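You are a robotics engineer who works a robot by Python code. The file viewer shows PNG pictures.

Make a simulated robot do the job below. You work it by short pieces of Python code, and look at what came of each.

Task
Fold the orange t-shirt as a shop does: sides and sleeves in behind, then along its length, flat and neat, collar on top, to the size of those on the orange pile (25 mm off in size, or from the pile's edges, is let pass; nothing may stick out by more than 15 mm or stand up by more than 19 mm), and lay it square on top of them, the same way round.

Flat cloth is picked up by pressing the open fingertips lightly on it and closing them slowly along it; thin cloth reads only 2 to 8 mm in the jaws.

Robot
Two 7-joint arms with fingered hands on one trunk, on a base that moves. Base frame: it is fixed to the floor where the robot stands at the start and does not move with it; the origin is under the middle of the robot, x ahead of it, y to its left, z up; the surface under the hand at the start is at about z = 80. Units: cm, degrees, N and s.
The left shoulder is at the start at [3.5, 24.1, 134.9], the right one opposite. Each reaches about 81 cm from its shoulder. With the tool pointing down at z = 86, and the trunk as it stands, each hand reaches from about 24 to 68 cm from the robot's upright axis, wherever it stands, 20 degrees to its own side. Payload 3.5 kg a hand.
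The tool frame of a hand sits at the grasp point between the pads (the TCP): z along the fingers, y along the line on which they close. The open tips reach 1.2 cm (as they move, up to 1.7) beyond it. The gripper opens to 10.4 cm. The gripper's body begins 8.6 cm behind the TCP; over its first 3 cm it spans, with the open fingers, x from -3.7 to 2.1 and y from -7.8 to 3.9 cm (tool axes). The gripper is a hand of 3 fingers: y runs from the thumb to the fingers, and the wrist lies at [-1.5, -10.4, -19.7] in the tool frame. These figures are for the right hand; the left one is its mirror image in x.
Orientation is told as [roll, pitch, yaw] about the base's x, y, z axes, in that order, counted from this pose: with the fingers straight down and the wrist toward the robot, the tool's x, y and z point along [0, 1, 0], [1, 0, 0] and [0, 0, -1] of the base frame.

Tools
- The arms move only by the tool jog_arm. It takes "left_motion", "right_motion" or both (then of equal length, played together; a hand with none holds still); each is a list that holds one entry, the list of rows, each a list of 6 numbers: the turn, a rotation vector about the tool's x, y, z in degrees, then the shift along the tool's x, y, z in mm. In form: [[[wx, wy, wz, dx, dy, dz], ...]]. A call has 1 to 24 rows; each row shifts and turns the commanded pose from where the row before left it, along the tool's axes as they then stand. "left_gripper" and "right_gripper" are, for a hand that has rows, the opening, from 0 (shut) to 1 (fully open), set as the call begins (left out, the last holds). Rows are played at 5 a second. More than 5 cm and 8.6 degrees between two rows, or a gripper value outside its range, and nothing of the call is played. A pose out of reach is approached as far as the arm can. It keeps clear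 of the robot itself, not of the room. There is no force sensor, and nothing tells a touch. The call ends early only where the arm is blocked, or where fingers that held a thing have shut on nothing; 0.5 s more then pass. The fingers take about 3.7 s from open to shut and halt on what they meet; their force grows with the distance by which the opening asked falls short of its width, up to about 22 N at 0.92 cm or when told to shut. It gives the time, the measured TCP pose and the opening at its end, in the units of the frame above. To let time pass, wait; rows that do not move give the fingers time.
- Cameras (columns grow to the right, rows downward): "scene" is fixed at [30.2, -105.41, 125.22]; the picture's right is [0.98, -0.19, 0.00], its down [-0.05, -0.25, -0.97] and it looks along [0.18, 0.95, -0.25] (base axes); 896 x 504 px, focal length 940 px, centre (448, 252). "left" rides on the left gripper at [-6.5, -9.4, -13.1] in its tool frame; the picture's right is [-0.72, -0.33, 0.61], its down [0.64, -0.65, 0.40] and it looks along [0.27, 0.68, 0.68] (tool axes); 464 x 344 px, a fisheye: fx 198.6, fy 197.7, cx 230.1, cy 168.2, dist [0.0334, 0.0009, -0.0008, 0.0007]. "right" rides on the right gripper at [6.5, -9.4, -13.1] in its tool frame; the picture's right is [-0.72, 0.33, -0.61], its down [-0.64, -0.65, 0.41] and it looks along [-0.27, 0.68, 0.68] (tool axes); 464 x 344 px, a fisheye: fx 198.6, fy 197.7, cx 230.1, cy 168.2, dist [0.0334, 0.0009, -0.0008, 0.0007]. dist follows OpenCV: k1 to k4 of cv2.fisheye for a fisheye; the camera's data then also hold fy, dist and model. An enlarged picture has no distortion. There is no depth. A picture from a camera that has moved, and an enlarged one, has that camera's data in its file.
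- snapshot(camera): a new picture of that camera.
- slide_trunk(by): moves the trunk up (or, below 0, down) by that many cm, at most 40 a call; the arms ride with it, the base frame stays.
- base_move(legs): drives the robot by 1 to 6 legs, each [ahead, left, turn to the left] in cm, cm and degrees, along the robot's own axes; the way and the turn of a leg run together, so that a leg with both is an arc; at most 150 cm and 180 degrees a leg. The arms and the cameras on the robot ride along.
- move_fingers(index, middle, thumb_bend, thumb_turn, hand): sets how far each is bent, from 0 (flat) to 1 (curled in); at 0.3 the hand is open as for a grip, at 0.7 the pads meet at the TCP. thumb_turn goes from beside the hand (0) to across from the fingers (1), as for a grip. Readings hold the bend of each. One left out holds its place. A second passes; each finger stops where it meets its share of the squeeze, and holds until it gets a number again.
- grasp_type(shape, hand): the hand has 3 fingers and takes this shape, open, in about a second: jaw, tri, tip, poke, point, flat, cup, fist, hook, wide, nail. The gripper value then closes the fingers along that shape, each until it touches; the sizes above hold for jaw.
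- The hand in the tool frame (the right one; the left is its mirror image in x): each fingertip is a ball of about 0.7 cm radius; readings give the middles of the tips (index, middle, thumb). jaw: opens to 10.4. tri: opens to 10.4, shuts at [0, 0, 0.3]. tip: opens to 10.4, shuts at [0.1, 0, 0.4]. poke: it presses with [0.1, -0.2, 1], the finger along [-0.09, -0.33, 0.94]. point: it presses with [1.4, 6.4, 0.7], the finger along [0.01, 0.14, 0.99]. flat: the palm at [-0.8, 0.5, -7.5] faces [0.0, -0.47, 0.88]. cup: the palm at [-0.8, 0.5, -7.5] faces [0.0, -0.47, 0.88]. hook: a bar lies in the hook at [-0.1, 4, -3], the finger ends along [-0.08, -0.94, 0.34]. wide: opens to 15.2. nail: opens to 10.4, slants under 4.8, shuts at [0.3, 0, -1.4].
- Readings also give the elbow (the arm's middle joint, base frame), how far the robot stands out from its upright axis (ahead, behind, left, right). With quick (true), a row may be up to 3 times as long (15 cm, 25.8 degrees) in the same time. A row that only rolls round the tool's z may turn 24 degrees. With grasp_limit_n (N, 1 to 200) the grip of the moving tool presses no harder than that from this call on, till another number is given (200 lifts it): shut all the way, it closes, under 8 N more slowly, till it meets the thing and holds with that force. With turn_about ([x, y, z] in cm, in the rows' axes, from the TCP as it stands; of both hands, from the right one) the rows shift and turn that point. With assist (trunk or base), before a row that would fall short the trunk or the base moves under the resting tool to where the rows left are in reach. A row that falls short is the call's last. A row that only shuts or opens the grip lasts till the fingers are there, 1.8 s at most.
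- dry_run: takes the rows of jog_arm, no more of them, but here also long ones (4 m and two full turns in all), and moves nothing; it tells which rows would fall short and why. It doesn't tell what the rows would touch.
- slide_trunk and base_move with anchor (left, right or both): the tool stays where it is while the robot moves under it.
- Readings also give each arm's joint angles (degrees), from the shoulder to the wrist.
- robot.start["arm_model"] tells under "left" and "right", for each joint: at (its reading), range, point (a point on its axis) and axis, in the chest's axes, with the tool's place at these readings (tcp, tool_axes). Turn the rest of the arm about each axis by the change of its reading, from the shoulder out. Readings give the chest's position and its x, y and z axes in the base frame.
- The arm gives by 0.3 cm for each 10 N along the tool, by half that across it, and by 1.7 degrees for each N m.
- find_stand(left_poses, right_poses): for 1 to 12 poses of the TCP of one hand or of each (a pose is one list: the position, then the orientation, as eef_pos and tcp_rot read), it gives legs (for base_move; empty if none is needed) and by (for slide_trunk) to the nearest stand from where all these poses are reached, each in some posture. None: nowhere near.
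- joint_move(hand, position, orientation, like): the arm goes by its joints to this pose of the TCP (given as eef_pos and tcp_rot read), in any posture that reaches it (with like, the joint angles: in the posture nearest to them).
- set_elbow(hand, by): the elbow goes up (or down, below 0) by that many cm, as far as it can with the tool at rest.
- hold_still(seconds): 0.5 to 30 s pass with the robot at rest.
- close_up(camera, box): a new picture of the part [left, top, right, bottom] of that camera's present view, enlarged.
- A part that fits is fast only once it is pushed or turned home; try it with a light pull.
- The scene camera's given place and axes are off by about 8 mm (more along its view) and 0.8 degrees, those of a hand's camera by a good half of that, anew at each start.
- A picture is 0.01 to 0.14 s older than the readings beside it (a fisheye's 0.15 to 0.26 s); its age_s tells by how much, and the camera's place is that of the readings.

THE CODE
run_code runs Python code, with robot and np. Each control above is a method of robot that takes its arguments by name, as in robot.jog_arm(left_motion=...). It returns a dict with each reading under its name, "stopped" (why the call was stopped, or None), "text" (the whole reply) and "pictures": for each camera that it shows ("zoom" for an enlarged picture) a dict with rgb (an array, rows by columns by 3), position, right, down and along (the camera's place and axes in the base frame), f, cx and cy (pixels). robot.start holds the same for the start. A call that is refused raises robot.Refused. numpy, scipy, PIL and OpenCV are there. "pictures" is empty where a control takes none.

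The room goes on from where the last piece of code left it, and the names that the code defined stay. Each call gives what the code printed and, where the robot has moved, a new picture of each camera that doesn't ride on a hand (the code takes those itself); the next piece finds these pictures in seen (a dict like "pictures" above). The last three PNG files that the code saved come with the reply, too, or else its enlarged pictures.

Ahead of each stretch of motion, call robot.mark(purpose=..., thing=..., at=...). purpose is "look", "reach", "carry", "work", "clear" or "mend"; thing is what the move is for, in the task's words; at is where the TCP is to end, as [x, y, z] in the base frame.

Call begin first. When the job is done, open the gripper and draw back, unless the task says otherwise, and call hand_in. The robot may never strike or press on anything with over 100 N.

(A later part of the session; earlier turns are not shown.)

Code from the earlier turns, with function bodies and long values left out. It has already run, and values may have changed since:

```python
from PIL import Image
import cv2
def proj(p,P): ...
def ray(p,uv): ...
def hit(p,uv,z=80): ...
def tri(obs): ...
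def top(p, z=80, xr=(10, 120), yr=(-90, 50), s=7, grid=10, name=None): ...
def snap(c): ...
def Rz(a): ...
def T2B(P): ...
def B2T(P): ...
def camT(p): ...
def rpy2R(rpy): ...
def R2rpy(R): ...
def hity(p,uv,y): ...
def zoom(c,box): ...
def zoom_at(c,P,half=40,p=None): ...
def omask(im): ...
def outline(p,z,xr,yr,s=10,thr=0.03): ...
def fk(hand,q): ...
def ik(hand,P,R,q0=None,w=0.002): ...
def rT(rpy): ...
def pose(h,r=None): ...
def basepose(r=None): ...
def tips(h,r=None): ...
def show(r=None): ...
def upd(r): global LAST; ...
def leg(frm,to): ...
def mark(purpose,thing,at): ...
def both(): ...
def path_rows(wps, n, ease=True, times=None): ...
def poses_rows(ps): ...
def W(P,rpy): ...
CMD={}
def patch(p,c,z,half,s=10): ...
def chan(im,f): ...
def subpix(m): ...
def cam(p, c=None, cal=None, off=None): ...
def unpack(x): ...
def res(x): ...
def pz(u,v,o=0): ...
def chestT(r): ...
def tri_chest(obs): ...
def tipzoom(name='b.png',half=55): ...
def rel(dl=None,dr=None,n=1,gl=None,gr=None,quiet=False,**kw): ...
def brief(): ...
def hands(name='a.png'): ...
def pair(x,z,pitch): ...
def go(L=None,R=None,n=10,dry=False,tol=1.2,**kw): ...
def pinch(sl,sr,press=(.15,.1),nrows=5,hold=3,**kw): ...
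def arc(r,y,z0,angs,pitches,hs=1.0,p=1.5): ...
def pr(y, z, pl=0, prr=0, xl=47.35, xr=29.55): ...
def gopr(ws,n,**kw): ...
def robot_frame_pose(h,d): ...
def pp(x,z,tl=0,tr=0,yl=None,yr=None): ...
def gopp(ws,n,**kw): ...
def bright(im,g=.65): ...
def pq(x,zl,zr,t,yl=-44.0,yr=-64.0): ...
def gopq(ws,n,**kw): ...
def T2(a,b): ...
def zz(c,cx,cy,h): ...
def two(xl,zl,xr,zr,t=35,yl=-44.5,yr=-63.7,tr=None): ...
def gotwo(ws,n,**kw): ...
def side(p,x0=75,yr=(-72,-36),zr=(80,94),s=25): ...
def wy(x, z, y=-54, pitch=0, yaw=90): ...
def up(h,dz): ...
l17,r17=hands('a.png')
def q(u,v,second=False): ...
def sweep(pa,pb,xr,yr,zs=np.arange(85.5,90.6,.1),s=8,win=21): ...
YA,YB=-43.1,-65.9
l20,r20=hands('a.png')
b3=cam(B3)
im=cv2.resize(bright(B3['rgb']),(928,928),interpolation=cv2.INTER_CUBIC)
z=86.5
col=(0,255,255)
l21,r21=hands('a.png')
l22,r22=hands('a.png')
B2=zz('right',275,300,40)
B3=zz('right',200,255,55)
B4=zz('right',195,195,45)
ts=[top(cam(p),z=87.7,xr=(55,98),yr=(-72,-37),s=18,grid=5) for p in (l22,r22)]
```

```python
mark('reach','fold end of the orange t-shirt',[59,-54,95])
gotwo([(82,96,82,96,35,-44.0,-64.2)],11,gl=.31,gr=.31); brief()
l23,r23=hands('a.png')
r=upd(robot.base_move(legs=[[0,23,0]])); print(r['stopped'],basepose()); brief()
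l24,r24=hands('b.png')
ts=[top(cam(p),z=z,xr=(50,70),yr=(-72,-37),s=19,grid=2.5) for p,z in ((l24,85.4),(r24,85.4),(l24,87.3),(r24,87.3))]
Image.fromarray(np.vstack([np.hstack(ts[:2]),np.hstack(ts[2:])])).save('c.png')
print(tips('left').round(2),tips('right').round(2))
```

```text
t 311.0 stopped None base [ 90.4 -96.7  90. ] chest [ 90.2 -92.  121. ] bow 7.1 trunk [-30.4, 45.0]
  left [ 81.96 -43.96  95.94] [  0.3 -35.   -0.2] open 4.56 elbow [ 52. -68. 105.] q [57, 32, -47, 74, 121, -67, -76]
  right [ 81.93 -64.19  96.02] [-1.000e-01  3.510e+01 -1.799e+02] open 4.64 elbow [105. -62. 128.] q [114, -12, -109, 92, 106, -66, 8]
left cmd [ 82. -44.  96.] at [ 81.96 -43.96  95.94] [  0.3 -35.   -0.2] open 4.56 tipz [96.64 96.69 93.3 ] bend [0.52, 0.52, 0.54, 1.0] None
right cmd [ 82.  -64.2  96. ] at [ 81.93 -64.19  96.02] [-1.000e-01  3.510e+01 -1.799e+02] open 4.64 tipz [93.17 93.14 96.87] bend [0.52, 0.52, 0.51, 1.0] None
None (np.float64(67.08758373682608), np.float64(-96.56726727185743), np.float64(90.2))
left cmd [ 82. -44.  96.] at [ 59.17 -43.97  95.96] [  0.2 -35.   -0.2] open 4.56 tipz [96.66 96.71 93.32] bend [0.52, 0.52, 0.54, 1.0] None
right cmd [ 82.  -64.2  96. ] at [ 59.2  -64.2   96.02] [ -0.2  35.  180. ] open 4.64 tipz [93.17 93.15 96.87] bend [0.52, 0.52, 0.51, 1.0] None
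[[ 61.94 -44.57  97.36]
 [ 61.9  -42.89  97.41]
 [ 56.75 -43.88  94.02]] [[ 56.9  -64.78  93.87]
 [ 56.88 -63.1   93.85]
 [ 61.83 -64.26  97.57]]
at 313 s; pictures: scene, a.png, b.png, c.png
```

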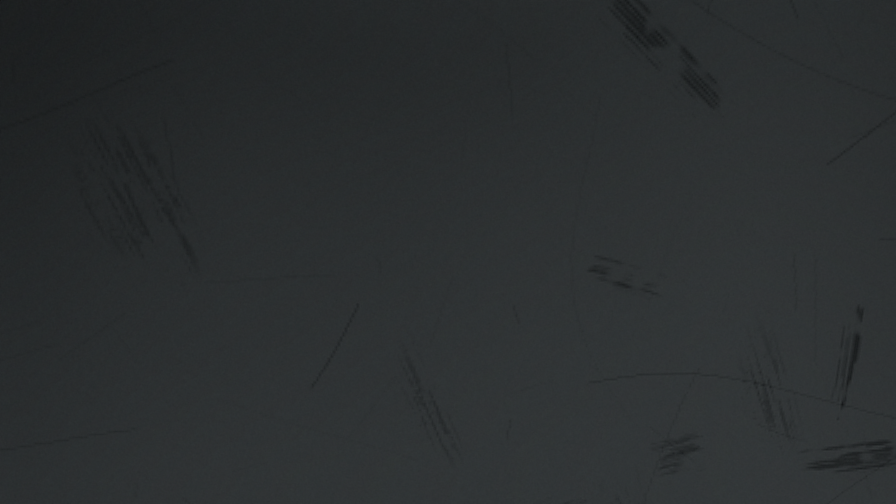

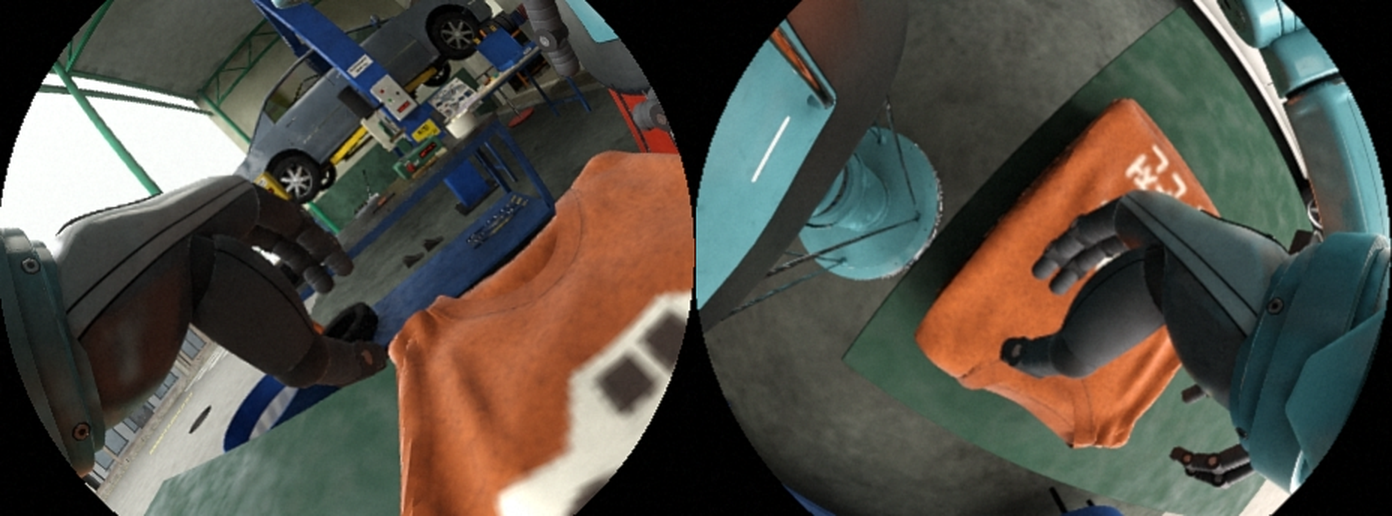

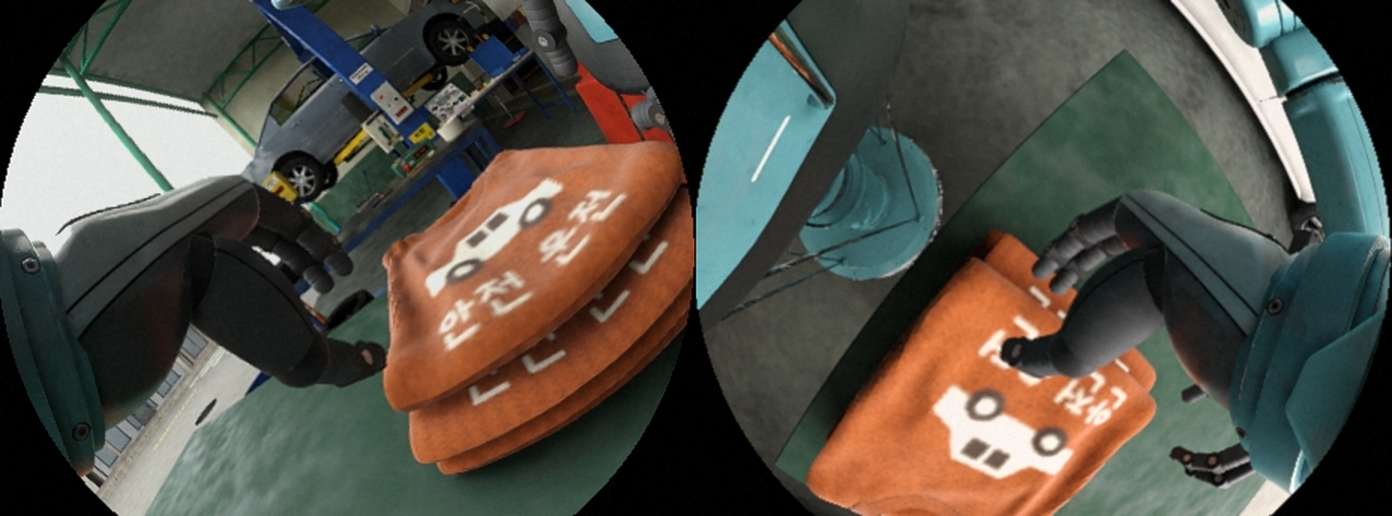

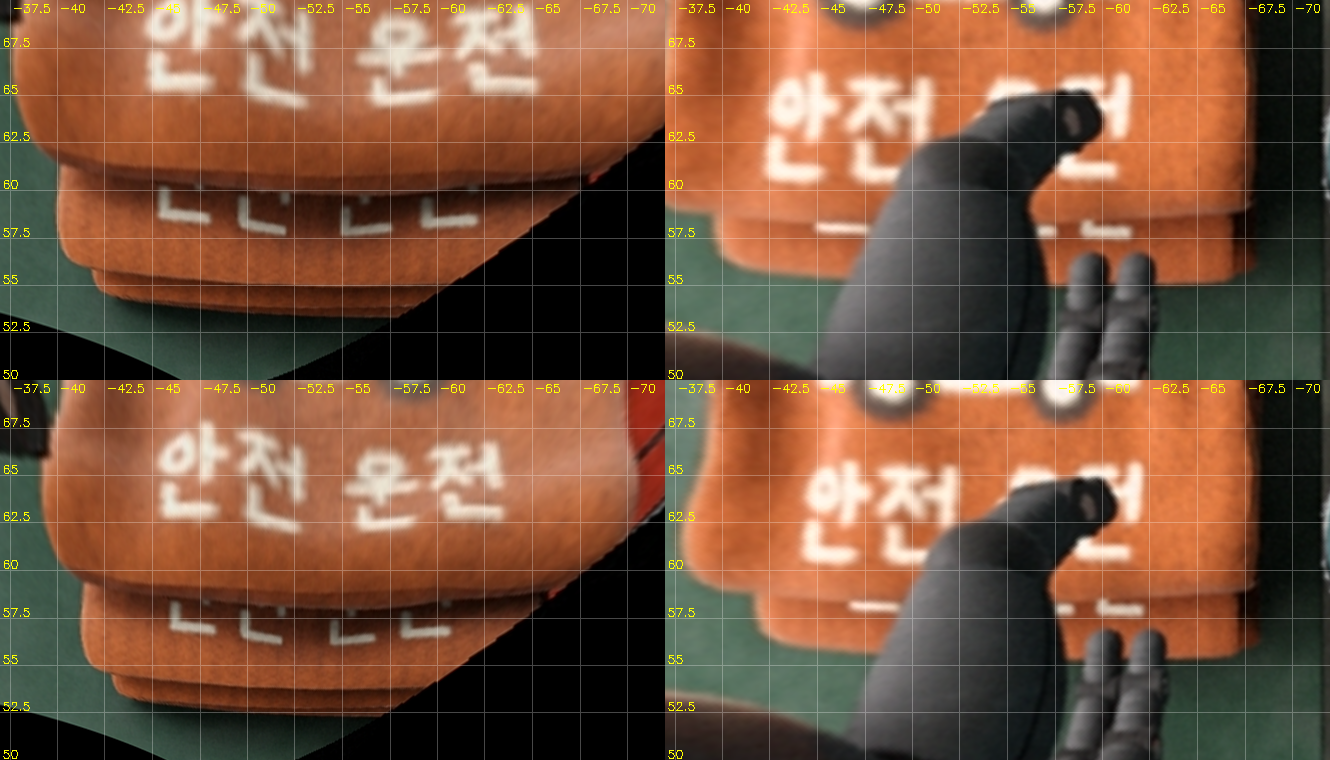

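```python
YA,YB=-44.0,-64.2
mark('reach','fold end of the orange t-shirt',[60.7,-54,87.6])
gotwo([(59.2,90,59.1,90,35,YA,YB),(59.8,88.3,59.7,88.35,35,YA,YB)],8); brief()
a={}
for h,dx,dz in (('left',1.1,-.72),('right',0.7,-.8)):
    R=pose(h)[1]; rows=[]
    fx=np.diff([0,.25,.5,.7,.85,1,1,1,1,1,1]); fz=np.diff([0,0.03,.15,.3,.45,.6,.75,.9,1,1,1])
    for u,w in zip(fx,fz): rows.append([0,0,0,*map(float,R.T@np.array([dx*u,0,dz*w])*10)])
    a[h+'_motion']=[rows]; a[h+'_gripper']=0.
    CMD[h]=(CMD[h][0]+[dx,0,dz],CMD[h][1])
upd(robot.jog_arm(**a,grasp_limit_n=12)); brief()
print(tips('left').round(2),tips('right').round(2))
l25,r25=hands('a.png'); tipzoom('b.png',55)
ts=[top(cam(p),z=87.7,xr=(50,90),yr=(-72,-37),s=16,grid=5) for p in (r24,r25)]
Image.fromarray(np.hstack(ts)).save('c.png')
```

```text
t 315.7 stopped None base [ 67.  -96.6  90.2] chest [ 67.4 -92.1 121.1] bow 7.1 trunk [-30.4, 45.0]
  left [ 59.84 -43.95  88.44] [  0.2 -34.9  -0.2] open 4.62 elbow [ 32. -69. 103.] q [53, 27, -48, 62, 120, -68, -88]
  right [ 59.78 -64.22  88.43] [ -0.2  35.  180. ] open 4.64 elbow [ 84. -61. 116.] q [89, -8, -102, 90, 82, -77, 10]
left cmd [ 59.8 -44.   88.3] at [ 59.84 -43.95  88.44] [  0.2 -34.9  -0.2] open 4.62 tipz [89.13 89.18 85.8 ] bend [0.52, 0.52, 0.53, 1.0] None
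right cmd [ 59.7  -64.2   88.35] at [ 59.78 -64.22  88.43] [ -0.2  35.  180. ] open 4.64 tipz [85.58 85.56 89.28] bend [0.52, 0.52, 0.51, 1.0] None
left cmd [ 60.9  -44.    87.58] at [ 60.91 -44.02  87.7 ] [  0.3 -35.1  -0.3] open 0.0 tipz [87.06 87.02 85.94] bend [0.67, 0.68, 0.7, 1.0] None
right cmd [ 60.4  -64.2   87.55] at [ 60.44 -64.16  87.62] [ -0.2  35.  180. ] open 0.0 tipz [86.45 86.39 87.65] bend [0.7, 0.71, 0.68, 1.0] None
[[ 61.93 -44.56  87.76]
 [ 61.83 -42.83  87.72]
 [ 60.21 -44.02  86.64]] [[ 60.49 -64.8   87.15]
 [ 60.48 -62.87  87.09]
 [ 62.27 -64.05  88.35]]
at 319 s; pictures: scene, a.png, b.png, c.png
```

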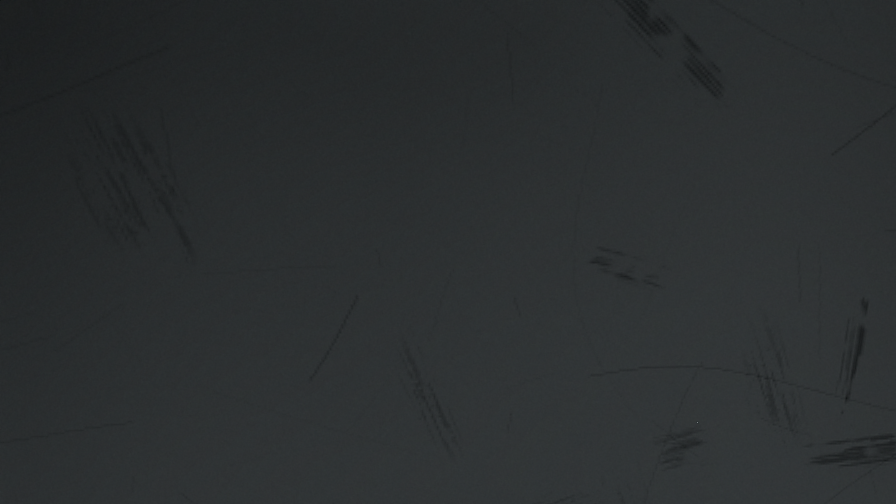

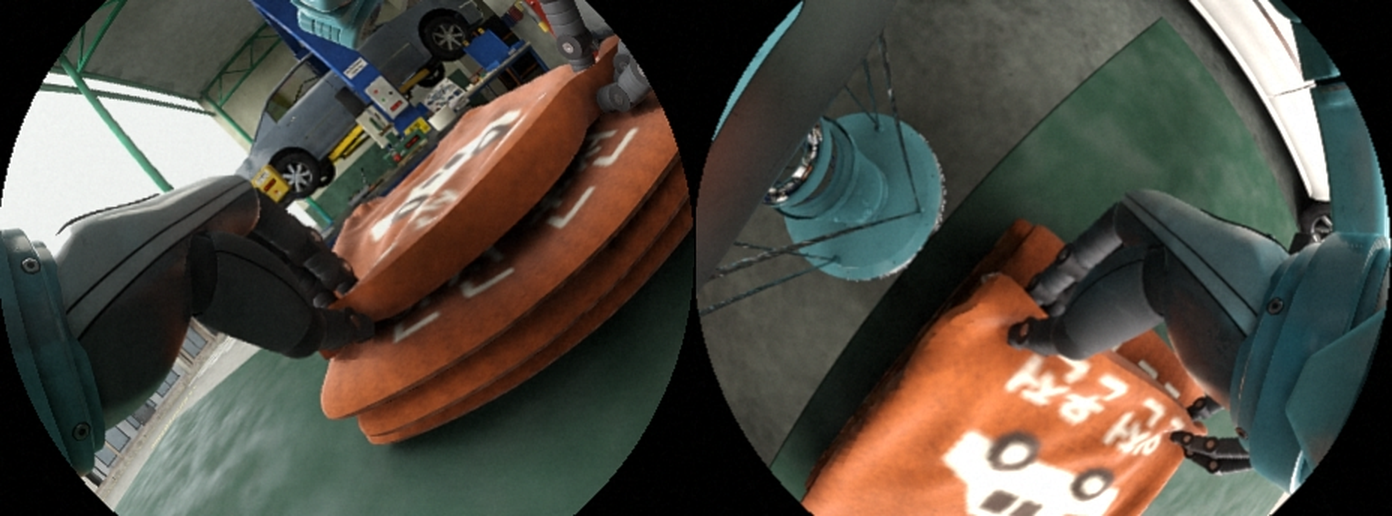

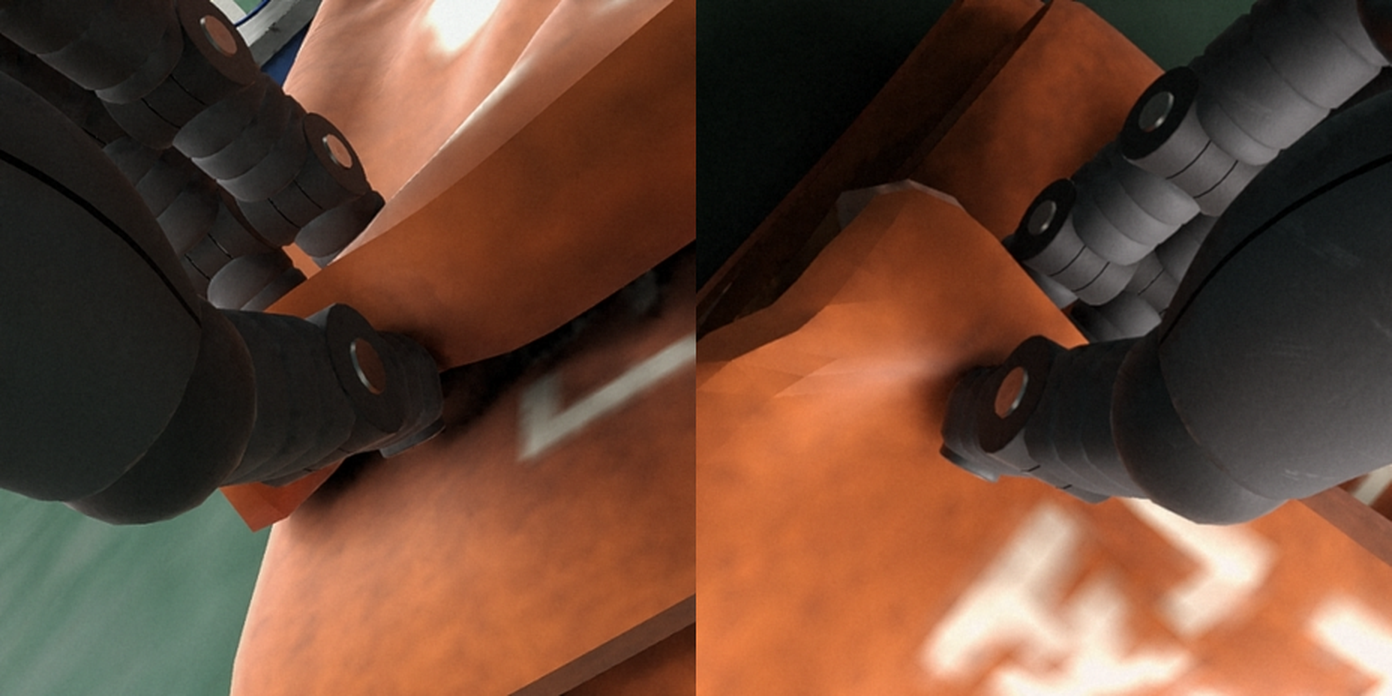

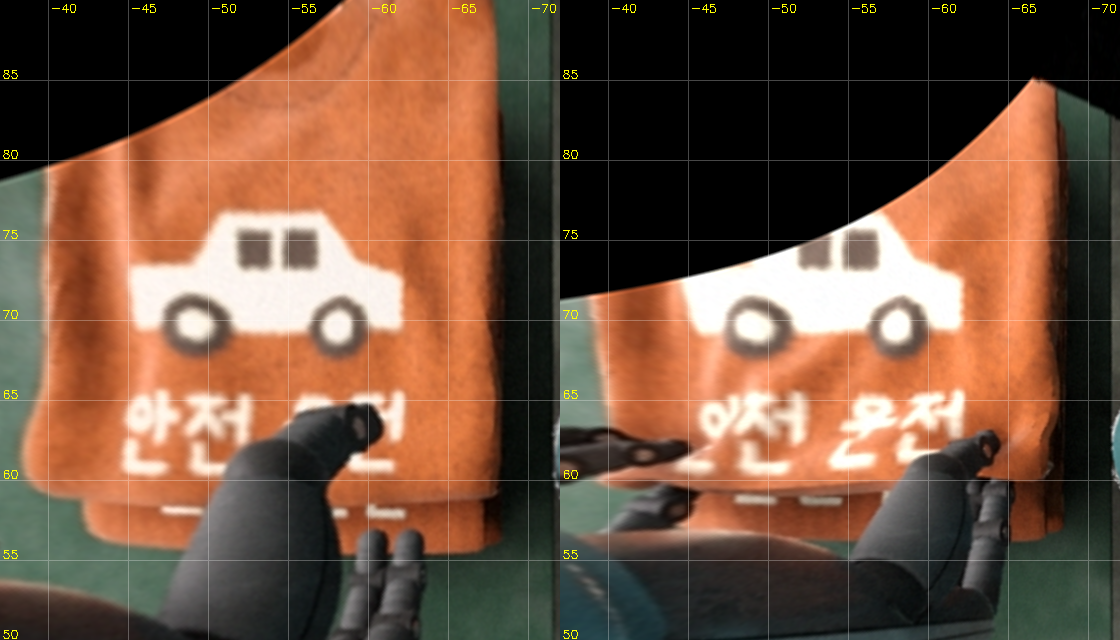

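```python
mark('carry','orange t-shirt, square onto the pile',[57.2,-54,87.6])
gotwo([(60.4,88.2,59.9,88.1,35,YA,YB),(57.8,88.2,57.2,88.0,35,YA,YB),(57.45,87.65,56.85,87.4,35,YA,YB)],10,fromcmd=True); brief()
l26,r26=hands('a.png')
ts=[top(cam(p),z=87.7,xr=(50,90),yr=(-72,-37),s=16,grid=5) for p in (r25,r26)]
Image.fromarray(np.hstack(ts)).save('c.png')
```

```text
t 321.2 stopped None base [ 67.  -96.6  90.2] chest [ 67.4 -92.1 121. ] bow 7.1 trunk [-30.4, 45.0]
  left [ 57.54 -43.97  87.75] [  0.2 -35.1  -0.2] open 0.0 elbow [ 31. -69. 103.] q [52, 28, -46, 60, 121, -71, -90]
  right [ 56.97 -64.18  87.5 ] [ -0.2  35.  180. ] open 0.0 elbow [ 82. -63. 111.] q [77, -12, -92, 82, 70, -88, 5]
left cmd [ 57.45 -44.    87.65] at [ 57.54 -43.97  87.75] [  0.2 -35.1  -0.2] open 0.0 tipz [87.11 86.97 85.99] bend [0.67, 0.68, 0.7, 1.0] None
right cmd [ 56.85 -64.2   87.4 ] at [ 56.97 -64.18  87.5 ] [ -0.2  35.  180. ] open 0.0 tipz [86.37 86.11 87.36] bend [0.7, 0.7, 0.7, 1.0] None
at 321 s; pictures: scene, a.png, c.png
```

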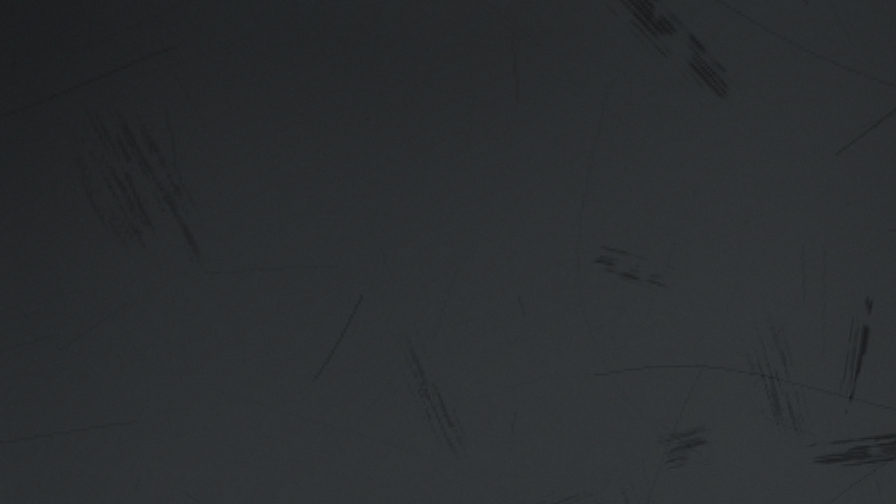

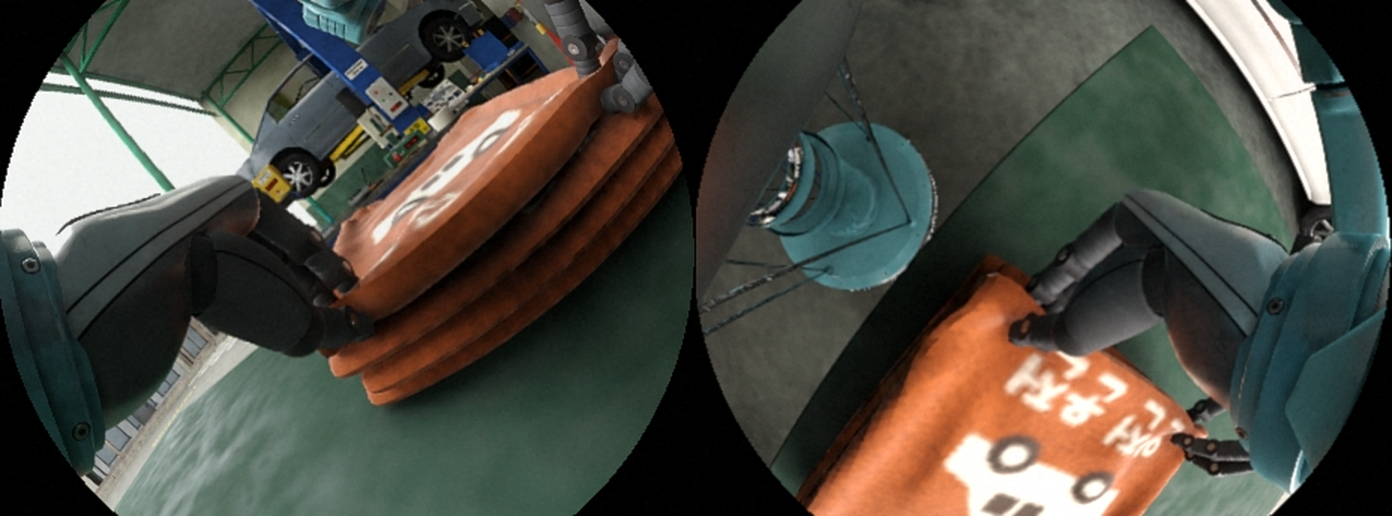

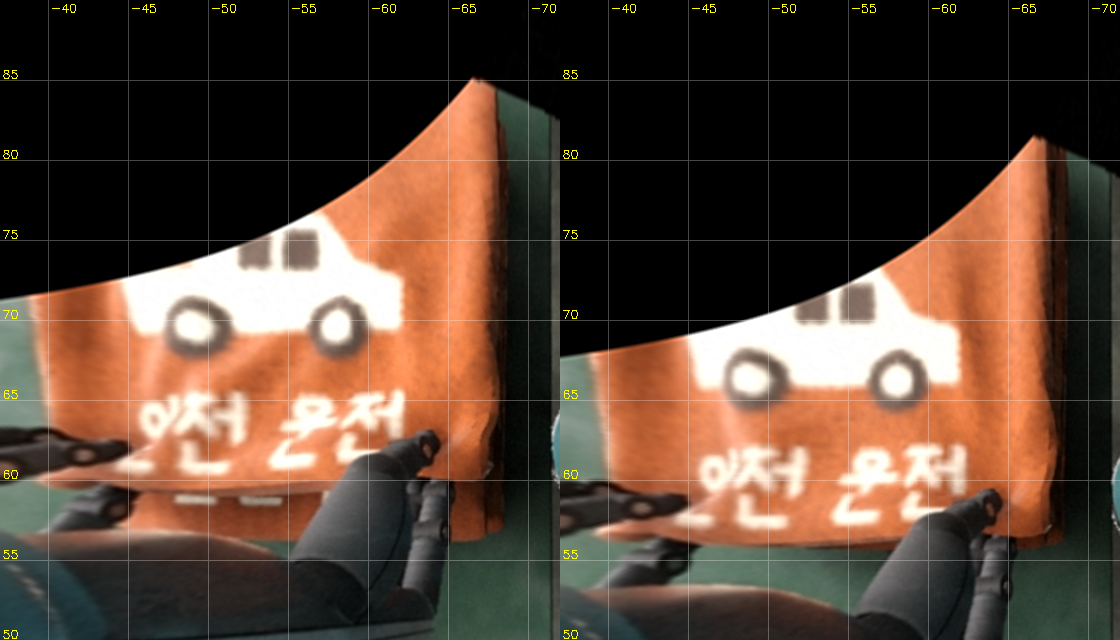

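```python
mark('clear','orange t-shirt',[53,-54,94])
gotwo([(57.35,87.9,56.75,87.6,35,YA,YB),(56.9,88.25,56.3,88.0,35,YA,YB),(54.3,89.0,53.6,88.9,35,YA,YB),(53,94,53,94,35,YA,YB)],16,gl=.42,gr=.42,times=[0,4,7,11,16],ease=False,fromcmd=True,grasp_limit_n=200); brief()
l27,r27=hands('a.png')
ts=[top(cam(p),z=87.8,xr=(50,95),yr=(-72,-37),s=16,grid=5) for p in (l27,r27)]
Image.fromarray(np.hstack(ts)).save('b.png')
C1=zz('left',300,200,65); C2=zz('left',375,130,65); C3=zz('left',285,160,40)
Image.fromarray(np.hstack([C1['rgb'],C2['rgb'],C3['rgb']])).save('c.png')
```

```text
t 325.9 stopped None base [ 67.  -96.6  90.2] chest [ 67.4 -92.1 121. ] bow 7.1 trunk [-30.4, 45.0]
  left [ 53.03 -44.    94.01] [  0.2 -34.9  -0.2] open 6.36 elbow [ 27. -70. 105.] q [55, 36, -44, 68, 124, -74, -83]
  right [ 53.07 -64.17  93.98] [ -0.2  35.  180. ] open 6.5 elbow [ 78. -63. 115.] q [84, -20, -87, 75, 76, -92, 4]
left cmd [ 53. -44.  94.] at [ 53.03 -44.    94.01] [  0.2 -34.9  -0.2] open 6.36 tipz [95.24 95.21 90.71] bend [0.46, 0.46, 0.45, 0.99] None
right cmd [ 53.  -64.2  94. ] at [ 53.07 -64.17  93.98] [ -0.2  35.  180. ] open 6.5 tipz [90.77 90.76 95.27] bend [0.45, 0.45, 0.45, 1.0] None
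at 326 s; pictures: scene, a.png, b.png, c.png
```

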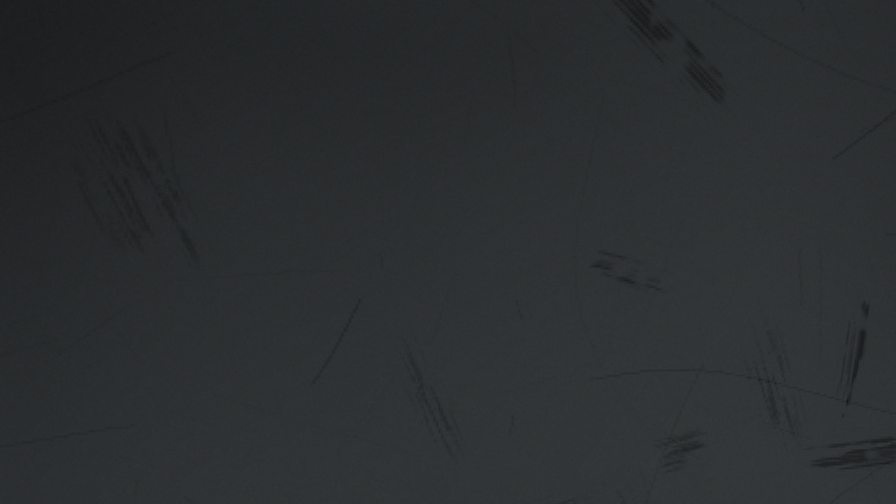

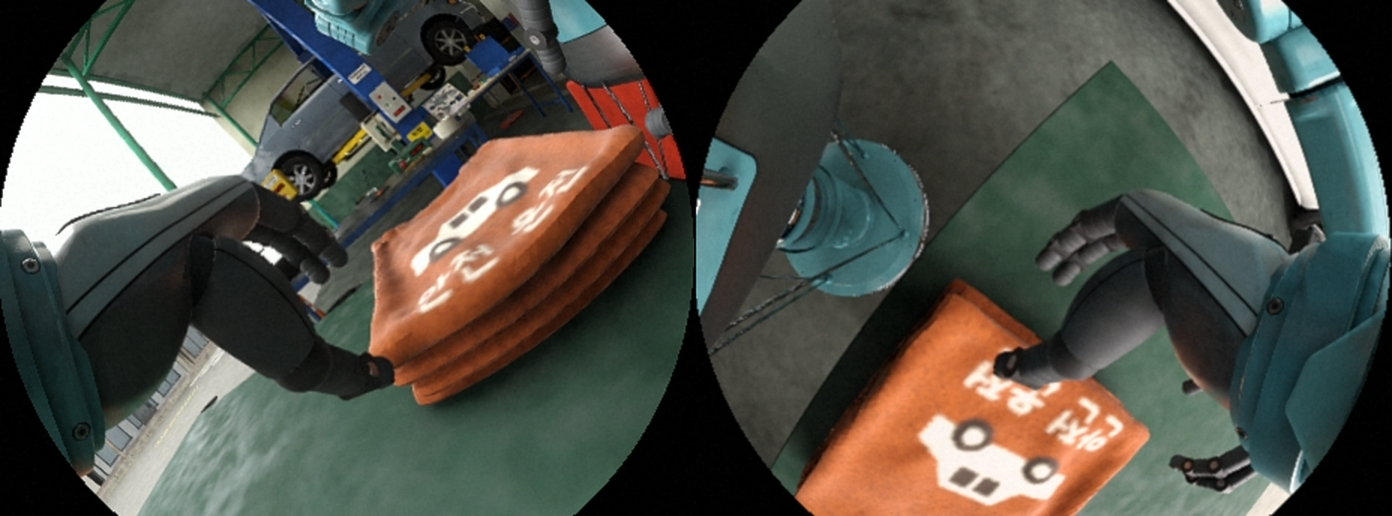

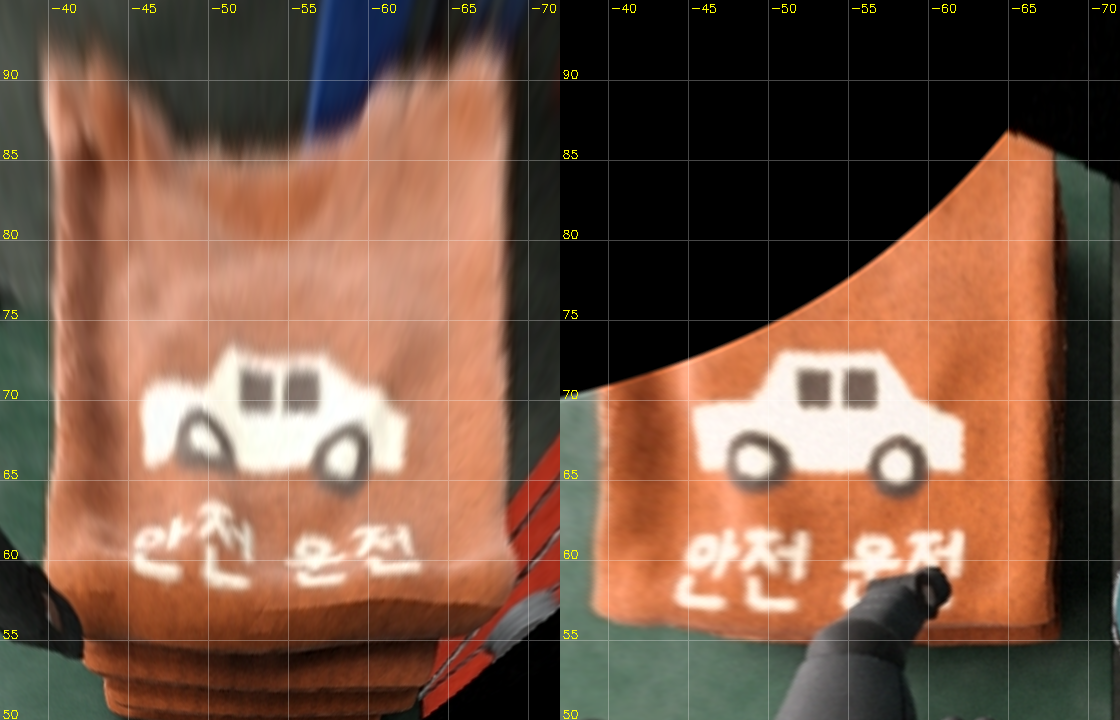

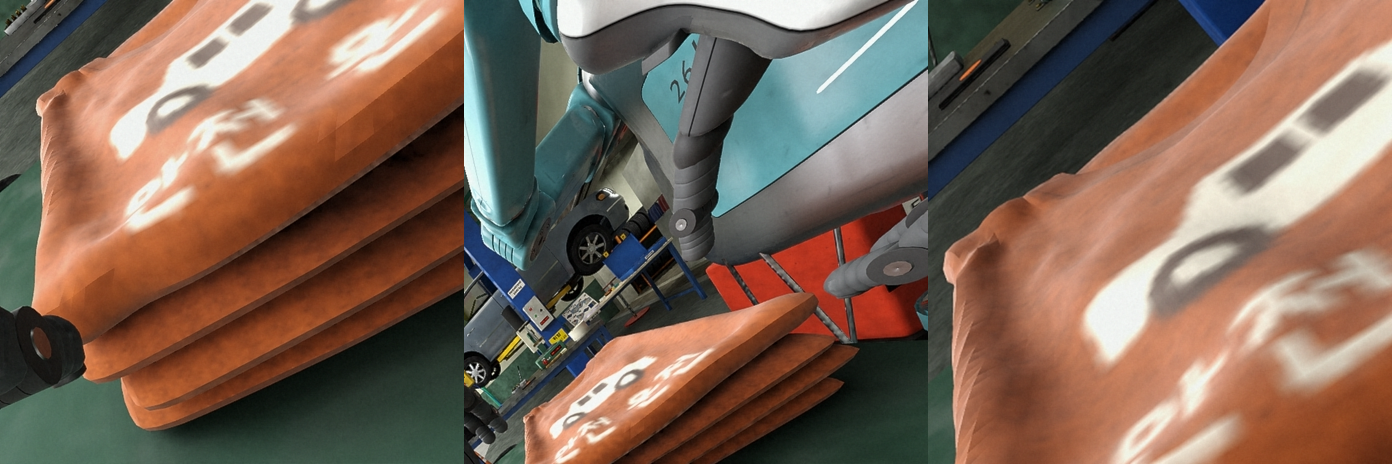

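```python
mark('reach','fold of the orange t-shirt, to press it flat',[57,-54,97])
gotwo([(57.3,98,57.3,98,0,-42.5,-56.0)],8,gl=.07,gr=.07); brief()
l28,r28=hands('a.png')
ts=[top(cam(p),z=87.8,xr=(50,95),yr=(-72,-37),s=18,grid=5) for p in (l28,r28)]
Image.fromarray(np.hstack(ts)).save('b.png')
print(tips('left').round(2),tips('right').round(2))
```

```text
t 328.6 stopped None base [ 67.  -96.6  90.2] chest [ 67.4 -92.  121. ] bow 7.1 trunk [-30.4, 45.0]
  left [ 57.4  -42.45  98.01] [ 0.  -0.2  0. ] open 1.16 elbow [ 31. -63. 113.] q [78, 29, -63, 76, 97, -77, -49]
  right [ 57.33 -56.01  98.01] [ 1.000e-01 -1.000e-01  1.799e+02] open 1.02 elbow [ 95. -61. 114.] q [82, 12, -78, 97, 81, -64, -8]
left cmd [ 57.3 -42.5  98. ] at [ 57.4  -42.45  98.01] [ 0.  -0.2  0. ] open 1.16 tipz [96.94 96.87 97.02] bend [0.66, 0.66, 0.66, 1.0] None
right cmd [ 57.3 -56.   98. ] at [ 57.33 -56.01  98.01] [ 1.000e-01 -1.000e-01  1.799e+02] open 1.02 tipz [96.9  96.96 97.02] bend [0.66, 0.66, 0.66, 1.0] None
[[ 58.65 -43.07  97.64]
 [ 58.56 -41.38  97.57]
 [ 56.13 -42.43  97.72]] [[ 56.08 -56.59  97.6 ]
 [ 56.13 -54.85  97.66]
 [ 58.64 -55.98  97.72]]
at 329 s; pictures: scene, a.png, b.png
```

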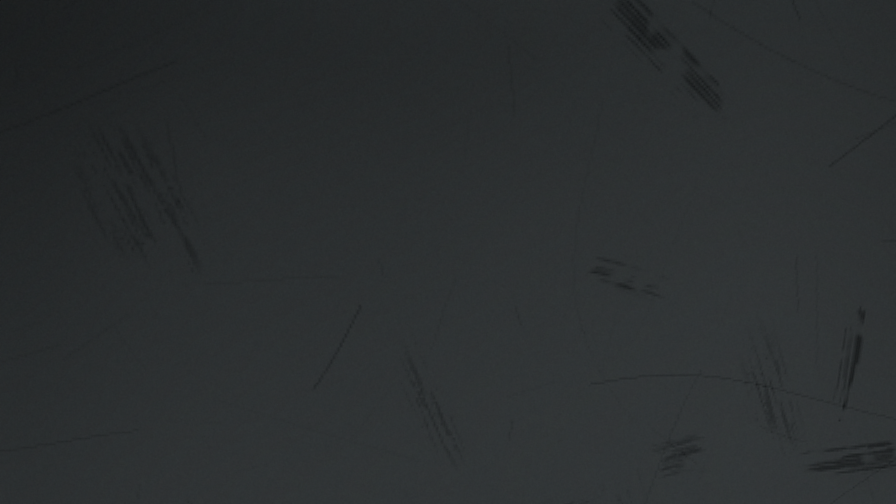

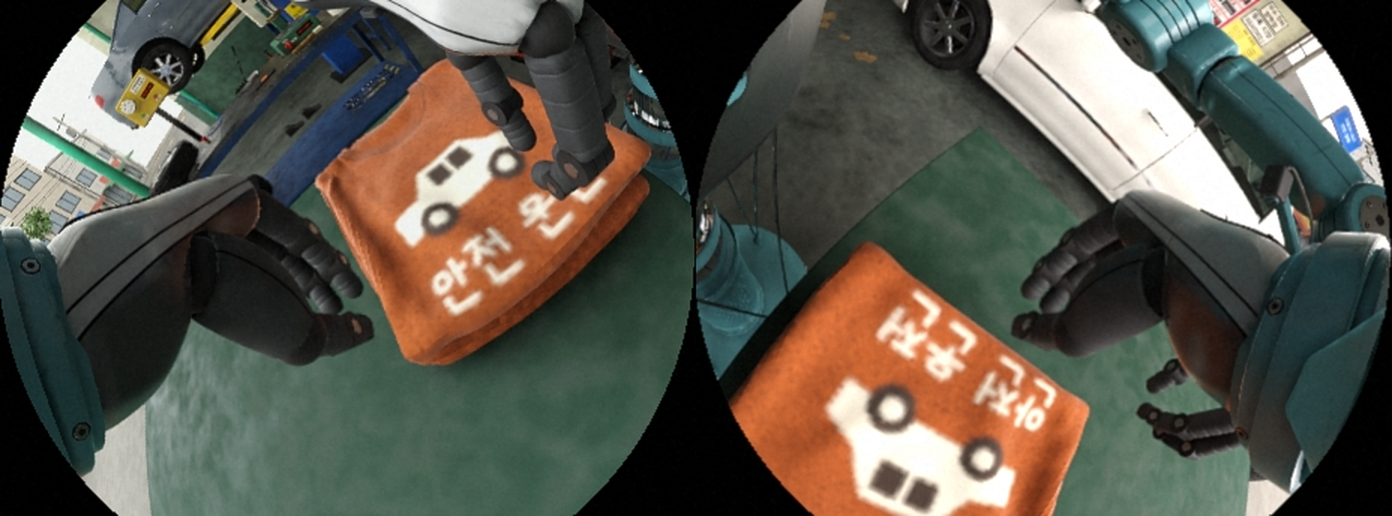

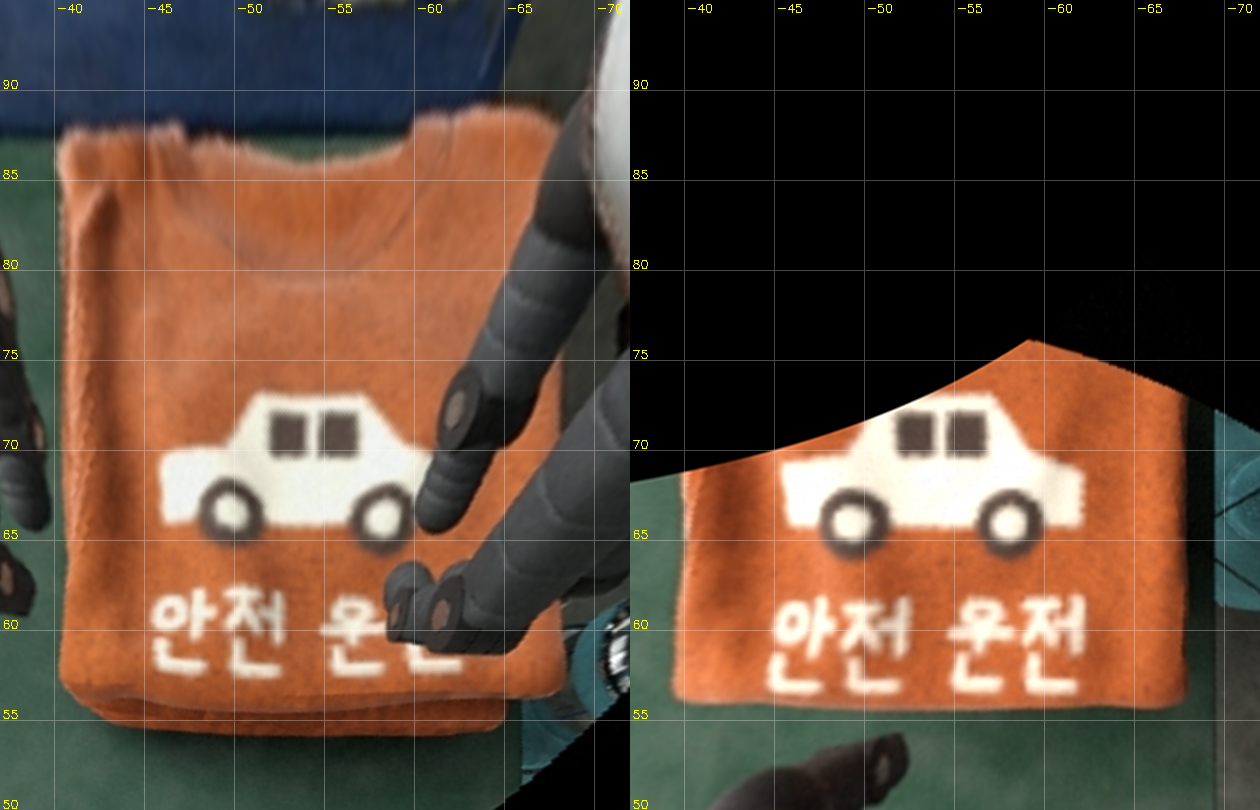

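```python
mark('work','fold of the orange t-shirt, pressed flat',[57.7,-54,87.1])
gotwo([(57.7,91,57.5,91,0,-42.6,-56.0),(57.8,87.2,57.5,87.25,0,-42.6,-56.0),(57.8,87.15,57.5,87.2,0,-42.6,-56.0)],12,times=[0,4,9,12],ease=False); brief()
l29,r29=hands('a.png')
gotwo([(57.7,90,57.5,90,0,-42.7,-56.1),(57.5,91.3,57.5,91.3,0,-46,-59.3)],6,fromcmd=True); brief()
l30,r30=hands('b.png')
ts=[top(cam(p),z=88,xr=(50,70),yr=(-72,-37),s=19,grid=2.5) for p in (l28,r28,l30,r30)]
Image.fromarray(np.vstack([np.hstack(ts[:2]),np.hstack(ts[2:])])).save('c.png')
```

```text
t 331.5 stopped None base [ 67.  -96.6  90.2] chest [ 67.4 -92.2 121. ] bow 7.1 trunk [-30.4, 45.0]
  left [ 57.89 -42.64  87.61] [ 0.1  0.  -0.1] open 1.1 elbow [ 32. -65. 108.] q [69, 26, -66, 69, 94, -69, -58]
  right [ 57.46 -56.09  87.52] [-1.000e-01 -4.000e-01  1.799e+02] open 1.04 elbow [ 95. -63. 108.] q [72, 12, -85, 91, 74, -54, -14]
left cmd [ 57.8  -42.6   87.15] at [ 57.89 -42.64  87.61] [ 0.1  0.  -0.1] open 1.1 tipz [86.53 86.64 86.62] bend [0.67, 0.67, 0.66, 1.0] None
right cmd [ 57.5 -56.   87.2] at [ 57.46 -56.09  87.52] [-1.000e-01 -4.000e-01  1.799e+02] open 1.04 tipz [86.42 86.41 86.52] bend [0.67, 0.67, 0.66, 1.0] None
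t 333.6 stopped stopped in row 6 (right hand): the held thing left the tool; the commanded pose is now the measured one base [ 67.  -96.6  90.2] chest [ 67.4 -92.1 121. ] bow 7.1 trunk [-30.4, 45.0]
  left [ 57.47 -45.56  91.28] [-0.   0.4  0. ] open 1.02 elbow [ 29. -66. 109.] q [70, 32, -65, 83, 93, -70, -49]
  right [ 57.54 -58.78  91.29] [  0.    0.  179.8] open 0.74 elbow [ 95. -62. 110.] q [75, 13, -84, 101, 72, -58, -5]
left cmd [ 57.5 -46.   91.3] at [ 57.47 -45.56  91.28] [-0.   0.4  0. ] open 1.02 tipz [90.07 90.13 90.3 ] bend [0.66, 0.66, 0.66, 1.0] stopped in row 6 (right hand): the held thing left the tool; the commanded pose is now the measured one
right cmd [ 57.5 -59.3  91.3] at [ 57.54 -58.78  91.29] [  0.    0.  179.8] open 0.74 tipz [90.19 90.17 90.3 ] bend [0.66, 0.66, 0.68, 1.0] stopped in row 6 (right hand): the held thing left the tool; the commanded pose is now the measured one
at 334 s; pictures: scene, a.png, b.png, c.png
```

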